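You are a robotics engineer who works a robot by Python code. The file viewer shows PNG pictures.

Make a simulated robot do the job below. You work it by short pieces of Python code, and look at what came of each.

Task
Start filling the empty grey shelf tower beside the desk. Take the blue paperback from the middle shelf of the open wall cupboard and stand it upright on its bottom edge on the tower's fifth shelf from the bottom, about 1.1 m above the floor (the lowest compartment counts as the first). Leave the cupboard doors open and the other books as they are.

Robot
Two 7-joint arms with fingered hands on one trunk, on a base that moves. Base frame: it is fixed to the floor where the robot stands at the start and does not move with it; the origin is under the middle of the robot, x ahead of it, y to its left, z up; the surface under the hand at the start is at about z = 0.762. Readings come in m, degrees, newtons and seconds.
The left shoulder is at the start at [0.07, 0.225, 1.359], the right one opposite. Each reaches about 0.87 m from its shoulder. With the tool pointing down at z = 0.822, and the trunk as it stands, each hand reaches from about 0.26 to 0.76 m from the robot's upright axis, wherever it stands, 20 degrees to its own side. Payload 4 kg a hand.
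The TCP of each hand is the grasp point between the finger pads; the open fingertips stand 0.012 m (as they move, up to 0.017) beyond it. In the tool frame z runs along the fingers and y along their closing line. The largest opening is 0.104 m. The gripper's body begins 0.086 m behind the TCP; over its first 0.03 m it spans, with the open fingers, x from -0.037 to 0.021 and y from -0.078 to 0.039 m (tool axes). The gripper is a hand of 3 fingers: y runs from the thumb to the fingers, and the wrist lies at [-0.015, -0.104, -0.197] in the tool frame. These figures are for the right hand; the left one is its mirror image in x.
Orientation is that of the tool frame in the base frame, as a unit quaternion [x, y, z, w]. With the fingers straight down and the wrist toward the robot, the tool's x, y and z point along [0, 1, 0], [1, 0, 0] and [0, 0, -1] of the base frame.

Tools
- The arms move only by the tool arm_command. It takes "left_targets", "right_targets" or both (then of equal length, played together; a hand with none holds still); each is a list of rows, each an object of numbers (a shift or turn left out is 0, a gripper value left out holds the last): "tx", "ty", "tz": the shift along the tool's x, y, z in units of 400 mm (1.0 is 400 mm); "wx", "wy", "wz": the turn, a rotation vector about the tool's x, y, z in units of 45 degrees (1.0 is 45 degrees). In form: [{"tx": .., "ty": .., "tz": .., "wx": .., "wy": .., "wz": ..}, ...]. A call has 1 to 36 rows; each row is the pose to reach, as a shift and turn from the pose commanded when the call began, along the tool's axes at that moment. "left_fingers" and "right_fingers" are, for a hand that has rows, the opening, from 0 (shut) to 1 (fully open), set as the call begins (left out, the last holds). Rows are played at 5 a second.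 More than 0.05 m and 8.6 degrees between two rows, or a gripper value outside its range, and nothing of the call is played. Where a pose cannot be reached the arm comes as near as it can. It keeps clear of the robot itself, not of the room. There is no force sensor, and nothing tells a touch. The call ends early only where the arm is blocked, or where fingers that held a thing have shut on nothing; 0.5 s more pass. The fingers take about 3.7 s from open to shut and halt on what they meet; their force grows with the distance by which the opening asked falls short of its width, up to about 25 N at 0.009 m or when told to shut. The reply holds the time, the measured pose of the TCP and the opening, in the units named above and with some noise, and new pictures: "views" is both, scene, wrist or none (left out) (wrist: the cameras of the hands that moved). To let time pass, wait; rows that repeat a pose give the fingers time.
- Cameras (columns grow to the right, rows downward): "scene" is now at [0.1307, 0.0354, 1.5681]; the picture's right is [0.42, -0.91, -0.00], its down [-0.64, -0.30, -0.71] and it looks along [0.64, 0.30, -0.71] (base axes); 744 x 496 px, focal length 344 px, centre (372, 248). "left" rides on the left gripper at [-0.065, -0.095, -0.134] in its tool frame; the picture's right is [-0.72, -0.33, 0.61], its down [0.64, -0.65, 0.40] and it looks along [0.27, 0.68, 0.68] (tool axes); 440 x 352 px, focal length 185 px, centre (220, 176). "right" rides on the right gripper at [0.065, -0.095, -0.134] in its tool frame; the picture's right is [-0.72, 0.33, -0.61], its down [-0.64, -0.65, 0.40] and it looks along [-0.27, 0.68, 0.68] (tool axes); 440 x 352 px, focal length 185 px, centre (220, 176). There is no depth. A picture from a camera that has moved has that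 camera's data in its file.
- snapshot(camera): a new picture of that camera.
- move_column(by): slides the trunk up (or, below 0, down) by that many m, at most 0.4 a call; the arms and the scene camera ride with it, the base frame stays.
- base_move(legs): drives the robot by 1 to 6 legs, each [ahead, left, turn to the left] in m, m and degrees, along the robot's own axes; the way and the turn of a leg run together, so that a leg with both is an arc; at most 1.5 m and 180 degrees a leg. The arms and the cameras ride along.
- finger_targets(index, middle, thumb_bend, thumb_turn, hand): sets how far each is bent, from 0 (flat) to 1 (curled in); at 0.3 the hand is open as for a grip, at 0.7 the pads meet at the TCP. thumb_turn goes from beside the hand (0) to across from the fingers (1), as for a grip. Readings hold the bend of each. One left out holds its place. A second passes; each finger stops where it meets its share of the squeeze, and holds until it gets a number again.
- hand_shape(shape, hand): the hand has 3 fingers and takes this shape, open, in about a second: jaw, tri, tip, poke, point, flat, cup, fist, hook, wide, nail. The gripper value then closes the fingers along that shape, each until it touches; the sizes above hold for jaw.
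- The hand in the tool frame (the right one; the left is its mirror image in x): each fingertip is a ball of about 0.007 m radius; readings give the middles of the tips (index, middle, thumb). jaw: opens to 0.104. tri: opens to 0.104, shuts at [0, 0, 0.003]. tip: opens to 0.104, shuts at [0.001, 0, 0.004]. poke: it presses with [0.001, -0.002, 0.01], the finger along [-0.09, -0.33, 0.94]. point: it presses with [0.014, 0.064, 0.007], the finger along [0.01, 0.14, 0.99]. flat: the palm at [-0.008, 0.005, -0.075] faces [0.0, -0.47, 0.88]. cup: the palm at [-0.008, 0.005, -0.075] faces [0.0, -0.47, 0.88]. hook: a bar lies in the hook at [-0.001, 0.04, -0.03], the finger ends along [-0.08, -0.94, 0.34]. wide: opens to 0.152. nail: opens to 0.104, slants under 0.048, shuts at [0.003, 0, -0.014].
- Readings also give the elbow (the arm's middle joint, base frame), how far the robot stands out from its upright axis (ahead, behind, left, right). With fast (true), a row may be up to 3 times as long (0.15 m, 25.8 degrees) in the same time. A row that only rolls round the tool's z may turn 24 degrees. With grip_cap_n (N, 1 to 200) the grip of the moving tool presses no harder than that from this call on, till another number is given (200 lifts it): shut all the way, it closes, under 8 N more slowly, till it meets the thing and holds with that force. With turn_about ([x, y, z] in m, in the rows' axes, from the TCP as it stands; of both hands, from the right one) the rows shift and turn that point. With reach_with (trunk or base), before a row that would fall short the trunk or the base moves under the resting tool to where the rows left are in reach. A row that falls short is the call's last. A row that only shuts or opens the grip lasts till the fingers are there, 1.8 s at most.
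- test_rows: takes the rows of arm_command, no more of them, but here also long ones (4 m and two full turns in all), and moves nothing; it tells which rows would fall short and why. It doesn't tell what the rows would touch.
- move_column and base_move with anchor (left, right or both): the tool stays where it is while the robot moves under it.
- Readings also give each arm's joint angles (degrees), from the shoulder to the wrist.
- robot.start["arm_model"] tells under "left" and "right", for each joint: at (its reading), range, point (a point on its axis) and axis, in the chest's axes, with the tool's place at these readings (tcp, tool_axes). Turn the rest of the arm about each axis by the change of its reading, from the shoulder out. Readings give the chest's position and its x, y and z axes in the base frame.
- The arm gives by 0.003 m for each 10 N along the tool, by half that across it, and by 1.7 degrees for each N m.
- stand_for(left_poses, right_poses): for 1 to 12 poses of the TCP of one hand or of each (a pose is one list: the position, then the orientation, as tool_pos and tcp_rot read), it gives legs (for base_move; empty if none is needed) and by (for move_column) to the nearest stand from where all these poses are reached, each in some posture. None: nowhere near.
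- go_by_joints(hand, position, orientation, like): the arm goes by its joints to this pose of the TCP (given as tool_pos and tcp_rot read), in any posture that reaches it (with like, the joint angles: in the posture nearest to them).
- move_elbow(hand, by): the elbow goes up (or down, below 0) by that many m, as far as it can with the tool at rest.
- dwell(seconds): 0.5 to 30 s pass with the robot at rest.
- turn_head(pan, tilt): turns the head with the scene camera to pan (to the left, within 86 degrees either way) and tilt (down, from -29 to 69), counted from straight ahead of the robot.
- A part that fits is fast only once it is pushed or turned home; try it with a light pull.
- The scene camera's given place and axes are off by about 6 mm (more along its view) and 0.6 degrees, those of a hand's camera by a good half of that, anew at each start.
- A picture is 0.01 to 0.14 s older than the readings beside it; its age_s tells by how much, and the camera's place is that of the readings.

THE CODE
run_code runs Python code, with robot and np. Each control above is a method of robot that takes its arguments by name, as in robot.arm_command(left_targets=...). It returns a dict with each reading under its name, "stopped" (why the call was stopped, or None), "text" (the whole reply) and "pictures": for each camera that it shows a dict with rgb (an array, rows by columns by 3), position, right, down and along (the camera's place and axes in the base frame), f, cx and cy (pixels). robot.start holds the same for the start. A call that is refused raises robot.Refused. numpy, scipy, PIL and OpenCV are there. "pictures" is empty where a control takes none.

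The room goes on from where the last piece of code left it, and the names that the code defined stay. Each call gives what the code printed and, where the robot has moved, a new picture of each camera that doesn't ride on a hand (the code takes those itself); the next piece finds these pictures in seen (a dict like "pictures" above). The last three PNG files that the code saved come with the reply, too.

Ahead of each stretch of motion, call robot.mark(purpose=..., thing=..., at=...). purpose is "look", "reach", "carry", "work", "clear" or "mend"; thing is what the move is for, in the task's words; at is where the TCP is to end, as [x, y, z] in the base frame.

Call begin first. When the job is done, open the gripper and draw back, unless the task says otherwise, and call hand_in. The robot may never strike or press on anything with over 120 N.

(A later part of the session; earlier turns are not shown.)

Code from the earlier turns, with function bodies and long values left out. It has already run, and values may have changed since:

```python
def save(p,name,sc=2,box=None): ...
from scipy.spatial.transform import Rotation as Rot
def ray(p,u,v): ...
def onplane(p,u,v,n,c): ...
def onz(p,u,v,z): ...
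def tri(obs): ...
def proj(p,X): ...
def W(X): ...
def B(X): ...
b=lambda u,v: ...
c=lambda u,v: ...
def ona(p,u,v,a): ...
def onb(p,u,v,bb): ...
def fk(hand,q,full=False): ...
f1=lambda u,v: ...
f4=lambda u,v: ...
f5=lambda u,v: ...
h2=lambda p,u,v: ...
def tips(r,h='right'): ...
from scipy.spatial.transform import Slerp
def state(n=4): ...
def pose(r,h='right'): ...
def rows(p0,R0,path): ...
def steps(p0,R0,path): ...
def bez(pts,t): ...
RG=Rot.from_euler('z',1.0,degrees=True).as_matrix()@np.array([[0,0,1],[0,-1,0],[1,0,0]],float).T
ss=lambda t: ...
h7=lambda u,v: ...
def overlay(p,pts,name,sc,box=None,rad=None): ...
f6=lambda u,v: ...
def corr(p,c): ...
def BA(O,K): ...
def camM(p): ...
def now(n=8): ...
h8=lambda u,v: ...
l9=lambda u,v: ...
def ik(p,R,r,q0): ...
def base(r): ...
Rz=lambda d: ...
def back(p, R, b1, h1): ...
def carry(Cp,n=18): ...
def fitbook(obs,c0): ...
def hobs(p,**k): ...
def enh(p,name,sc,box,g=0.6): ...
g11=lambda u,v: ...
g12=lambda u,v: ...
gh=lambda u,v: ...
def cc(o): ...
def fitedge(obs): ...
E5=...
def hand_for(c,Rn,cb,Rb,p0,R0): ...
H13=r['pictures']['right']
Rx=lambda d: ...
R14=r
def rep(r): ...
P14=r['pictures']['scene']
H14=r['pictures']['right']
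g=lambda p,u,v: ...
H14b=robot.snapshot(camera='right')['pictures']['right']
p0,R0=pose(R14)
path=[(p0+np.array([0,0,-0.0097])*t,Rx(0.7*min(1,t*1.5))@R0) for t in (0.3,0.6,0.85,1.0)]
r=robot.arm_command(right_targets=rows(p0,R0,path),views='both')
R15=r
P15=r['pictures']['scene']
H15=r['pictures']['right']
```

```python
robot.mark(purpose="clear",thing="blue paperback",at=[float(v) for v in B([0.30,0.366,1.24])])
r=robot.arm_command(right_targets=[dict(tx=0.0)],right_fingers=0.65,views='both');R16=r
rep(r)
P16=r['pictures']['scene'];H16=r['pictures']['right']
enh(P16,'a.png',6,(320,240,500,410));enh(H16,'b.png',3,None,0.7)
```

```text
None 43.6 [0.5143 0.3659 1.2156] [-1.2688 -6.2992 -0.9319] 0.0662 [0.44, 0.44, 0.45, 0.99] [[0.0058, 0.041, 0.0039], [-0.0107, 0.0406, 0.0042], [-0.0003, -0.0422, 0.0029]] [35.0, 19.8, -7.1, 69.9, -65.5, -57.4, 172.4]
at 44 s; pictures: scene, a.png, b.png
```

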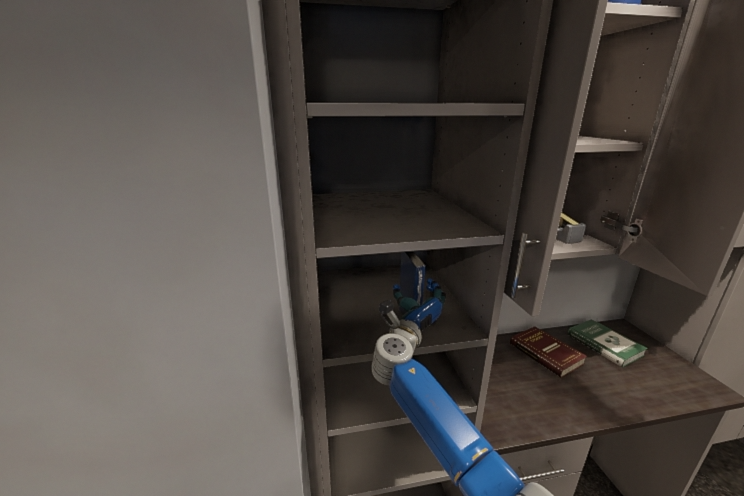

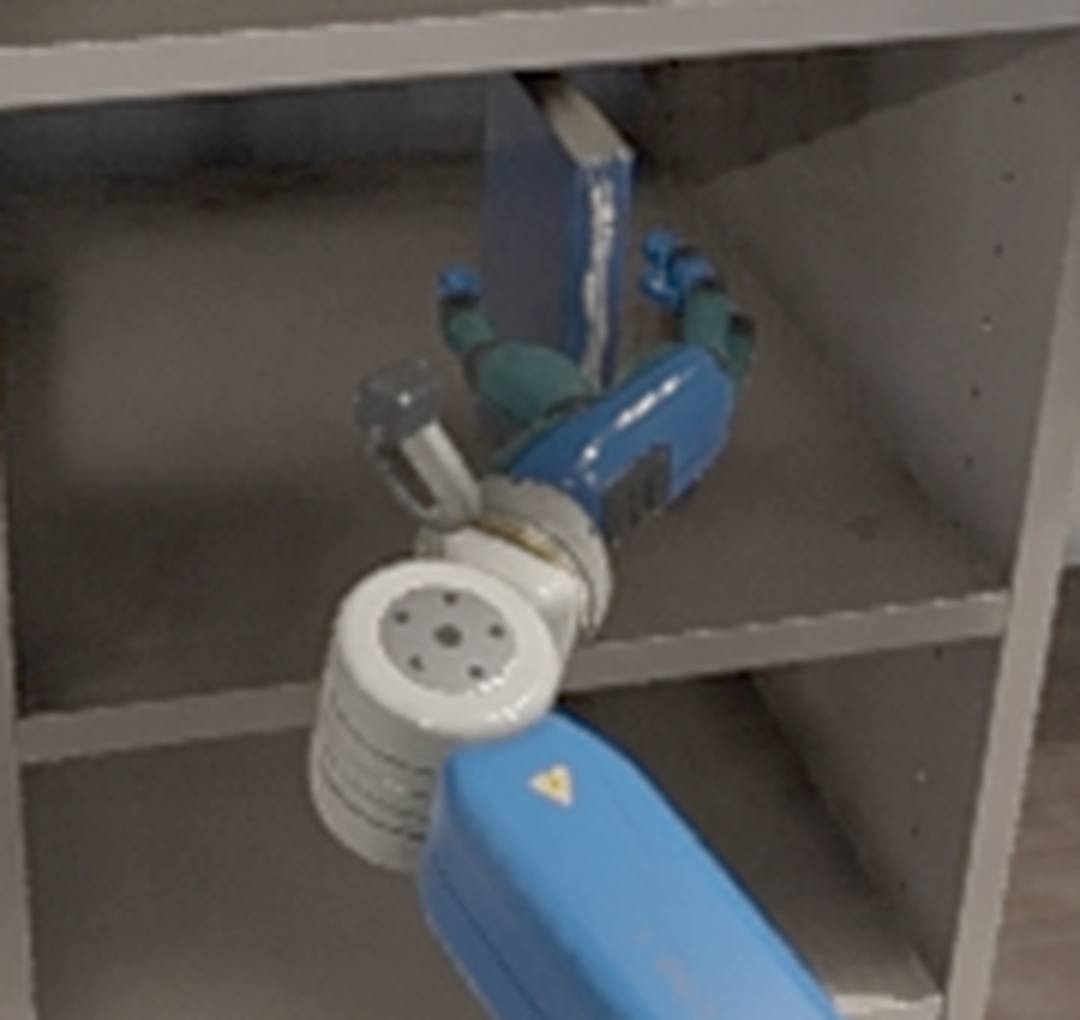

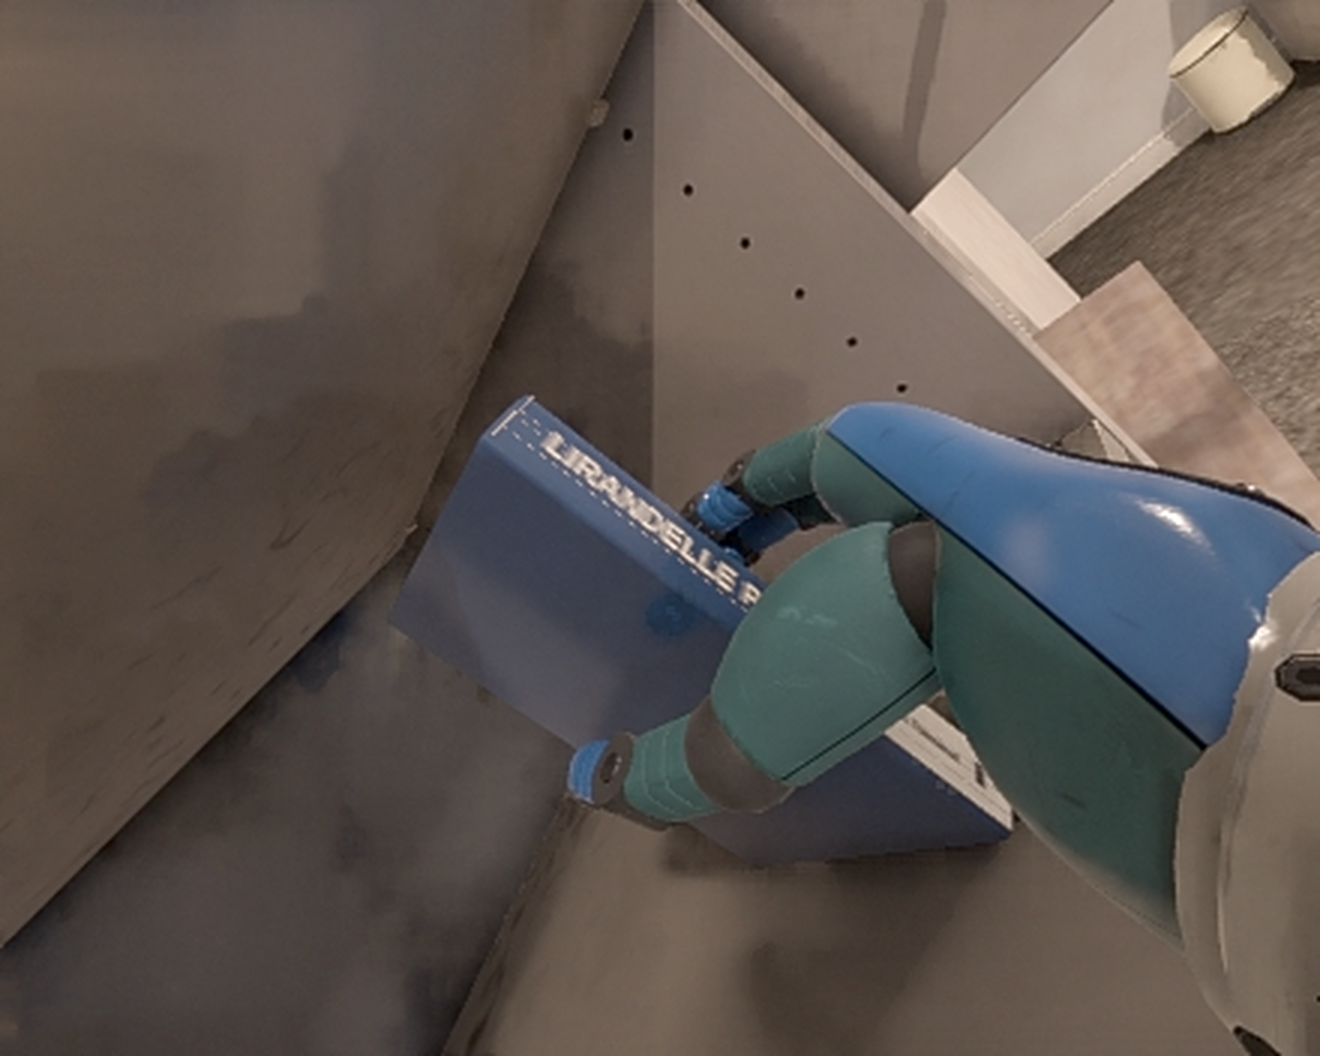

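```python
p0,R0=pose(R16)
end=np.array([0.28,0.367,1.225]);n=10
sl=Slerp([0,1],Rot.from_matrix([R0,RG]))
path=[(p0+(end-p0)*ss(i/n),sl(ss(i/n)).as_matrix()) for i in range(1,n+1)]
t=robot.test_rows(right_targets=rows(p0,R0,path))['text'];print(t)
assert 'every row is in reach' in t
robot.mark(purpose="clear",thing="blue paperback",at=[float(v) for v in B(end)])
r=robot.arm_command(right_targets=rows(p0,R0,path),right_fingers=1,views='both');R17=r
rep(r)
P17=r['pictures']['scene'];H17=r['pictures']['right']
save(P17,'c.png',2);enh(P17,'a.png',6,(320,240,500,410));enh(H17,'b.png',3,None,0.7)
```

```text
every row is in reach
right fingertips at the last pose, as now bent (base frame): [[0.192, 0.389, 1.231], [0.192, 0.389, 1.214], [0.168, 0.468, 1.225]]
None 46.9 [0.2814 0.3656 1.2265] [ 0.0802 -0.0114  1.18  ] 0.0964 [0.31, 0.3, 0.33, 0.97] [[0.0054, 0.0583, 0.0029], [-0.0118, 0.0591, 0.0039], [0.0, -0.0592, 0.0014]] [0.1, 18.6, -8.6, 127.9, -55.0, -71.0, 144.9]
at 47 s; pictures: scene, c.png, a.png, b.png
```

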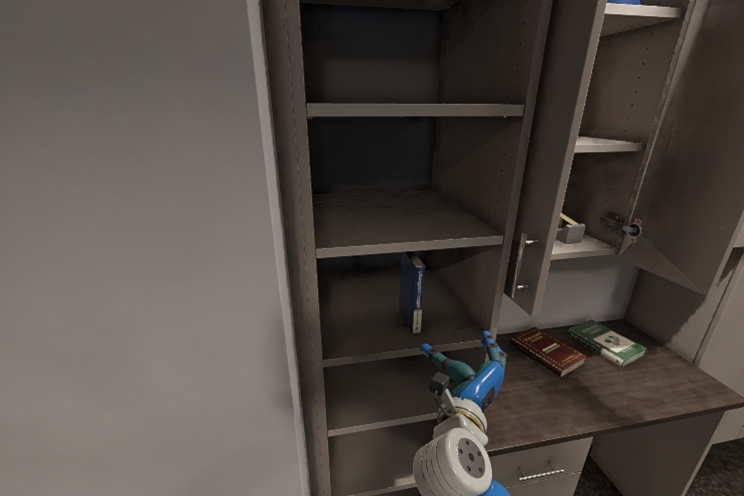

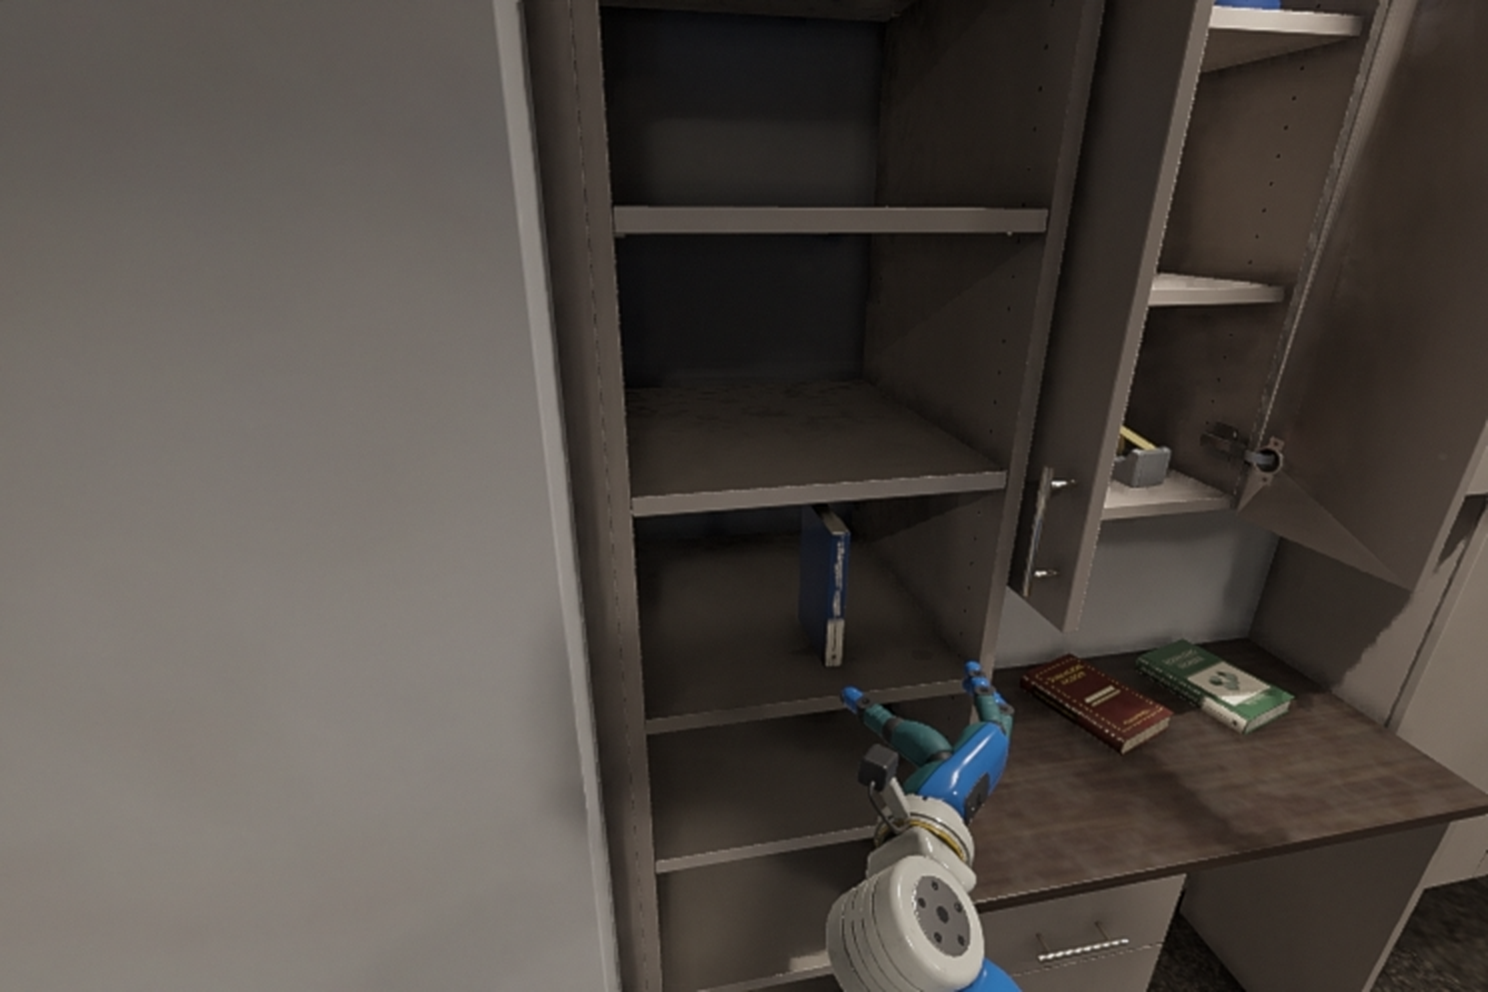

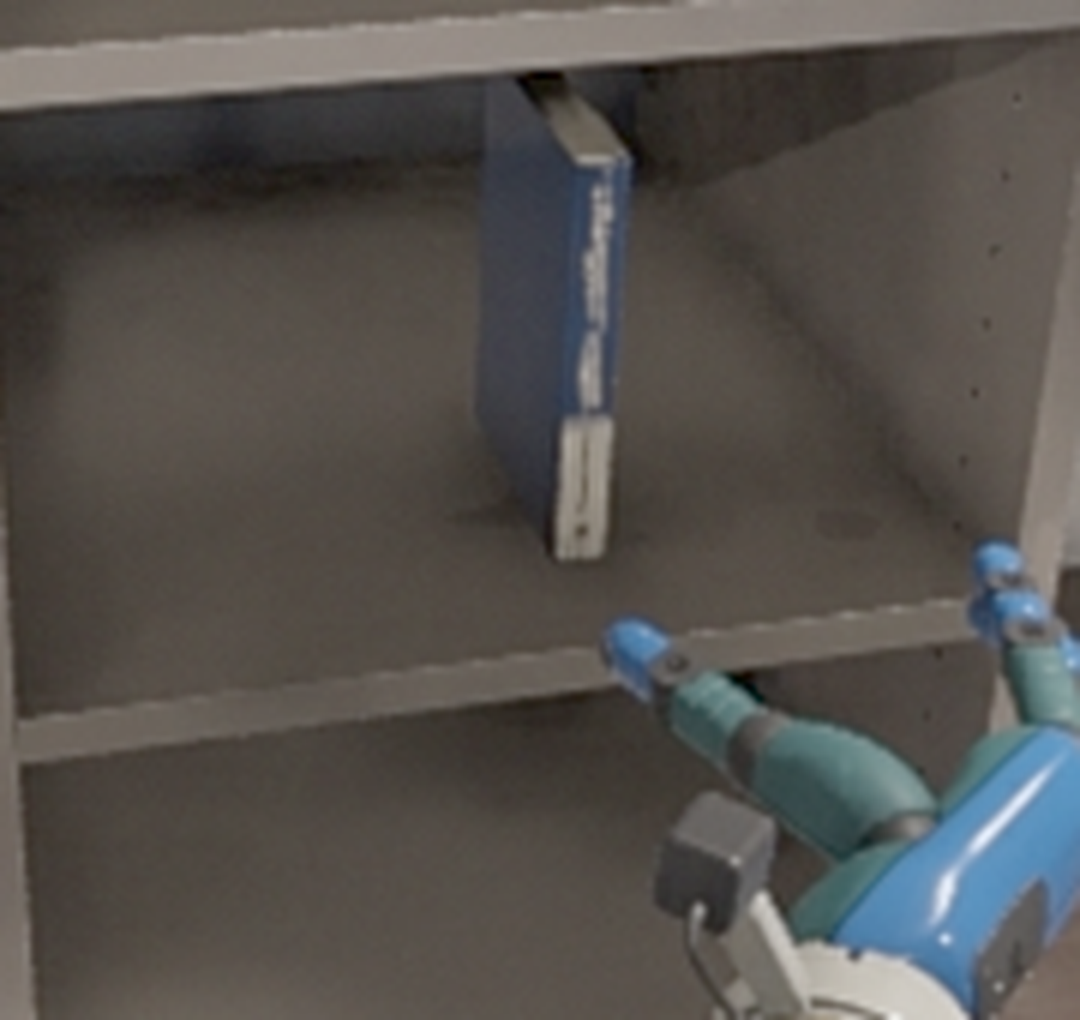

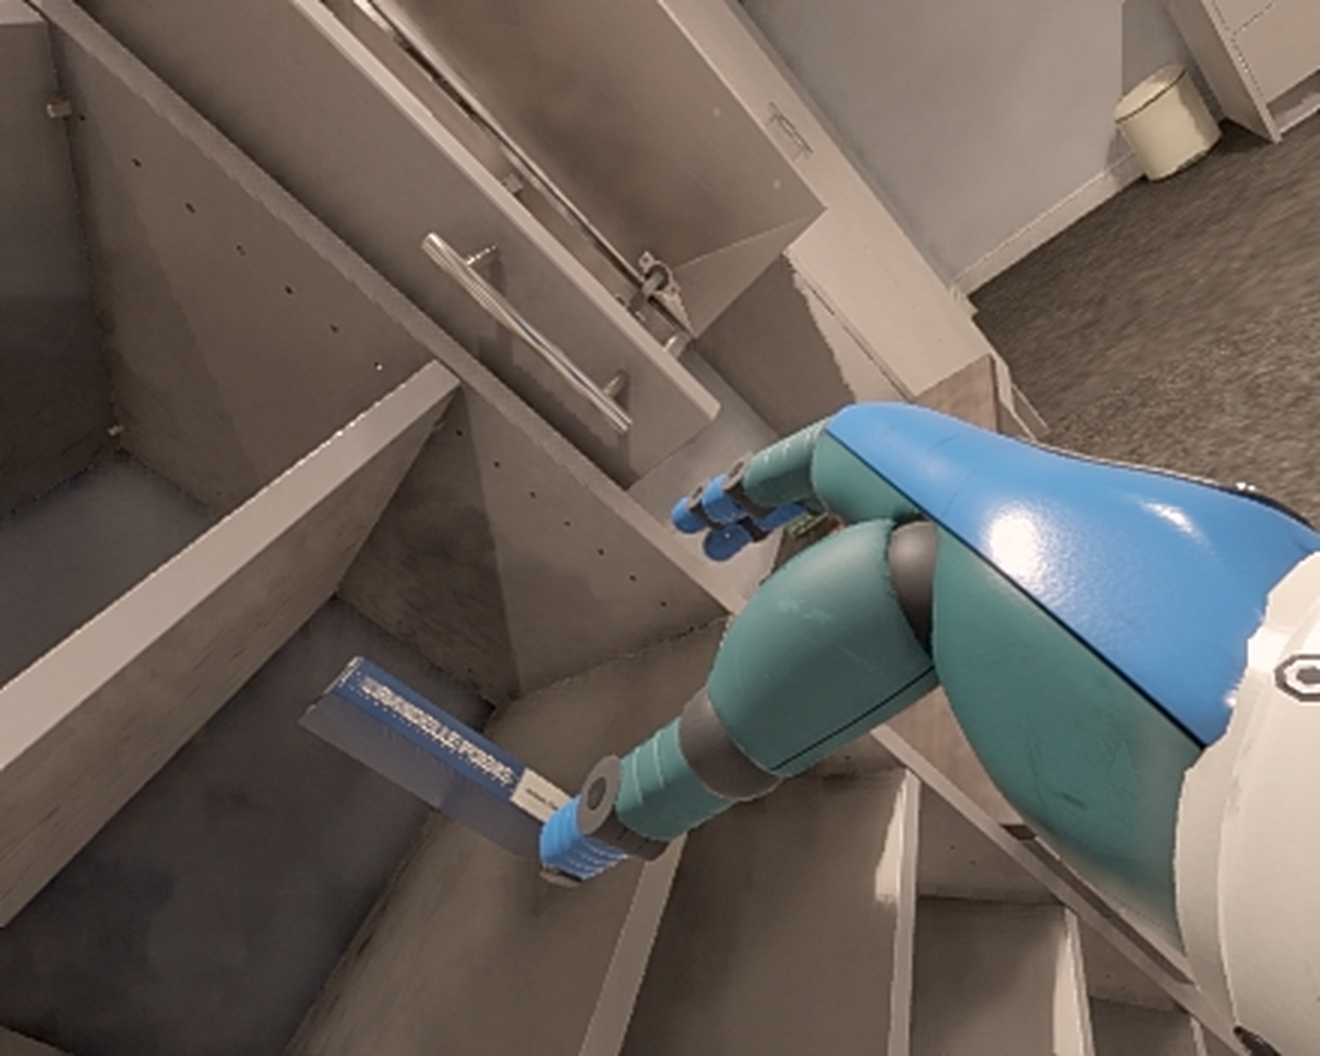

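Request:
hand_in()

```text
Handed in.
```

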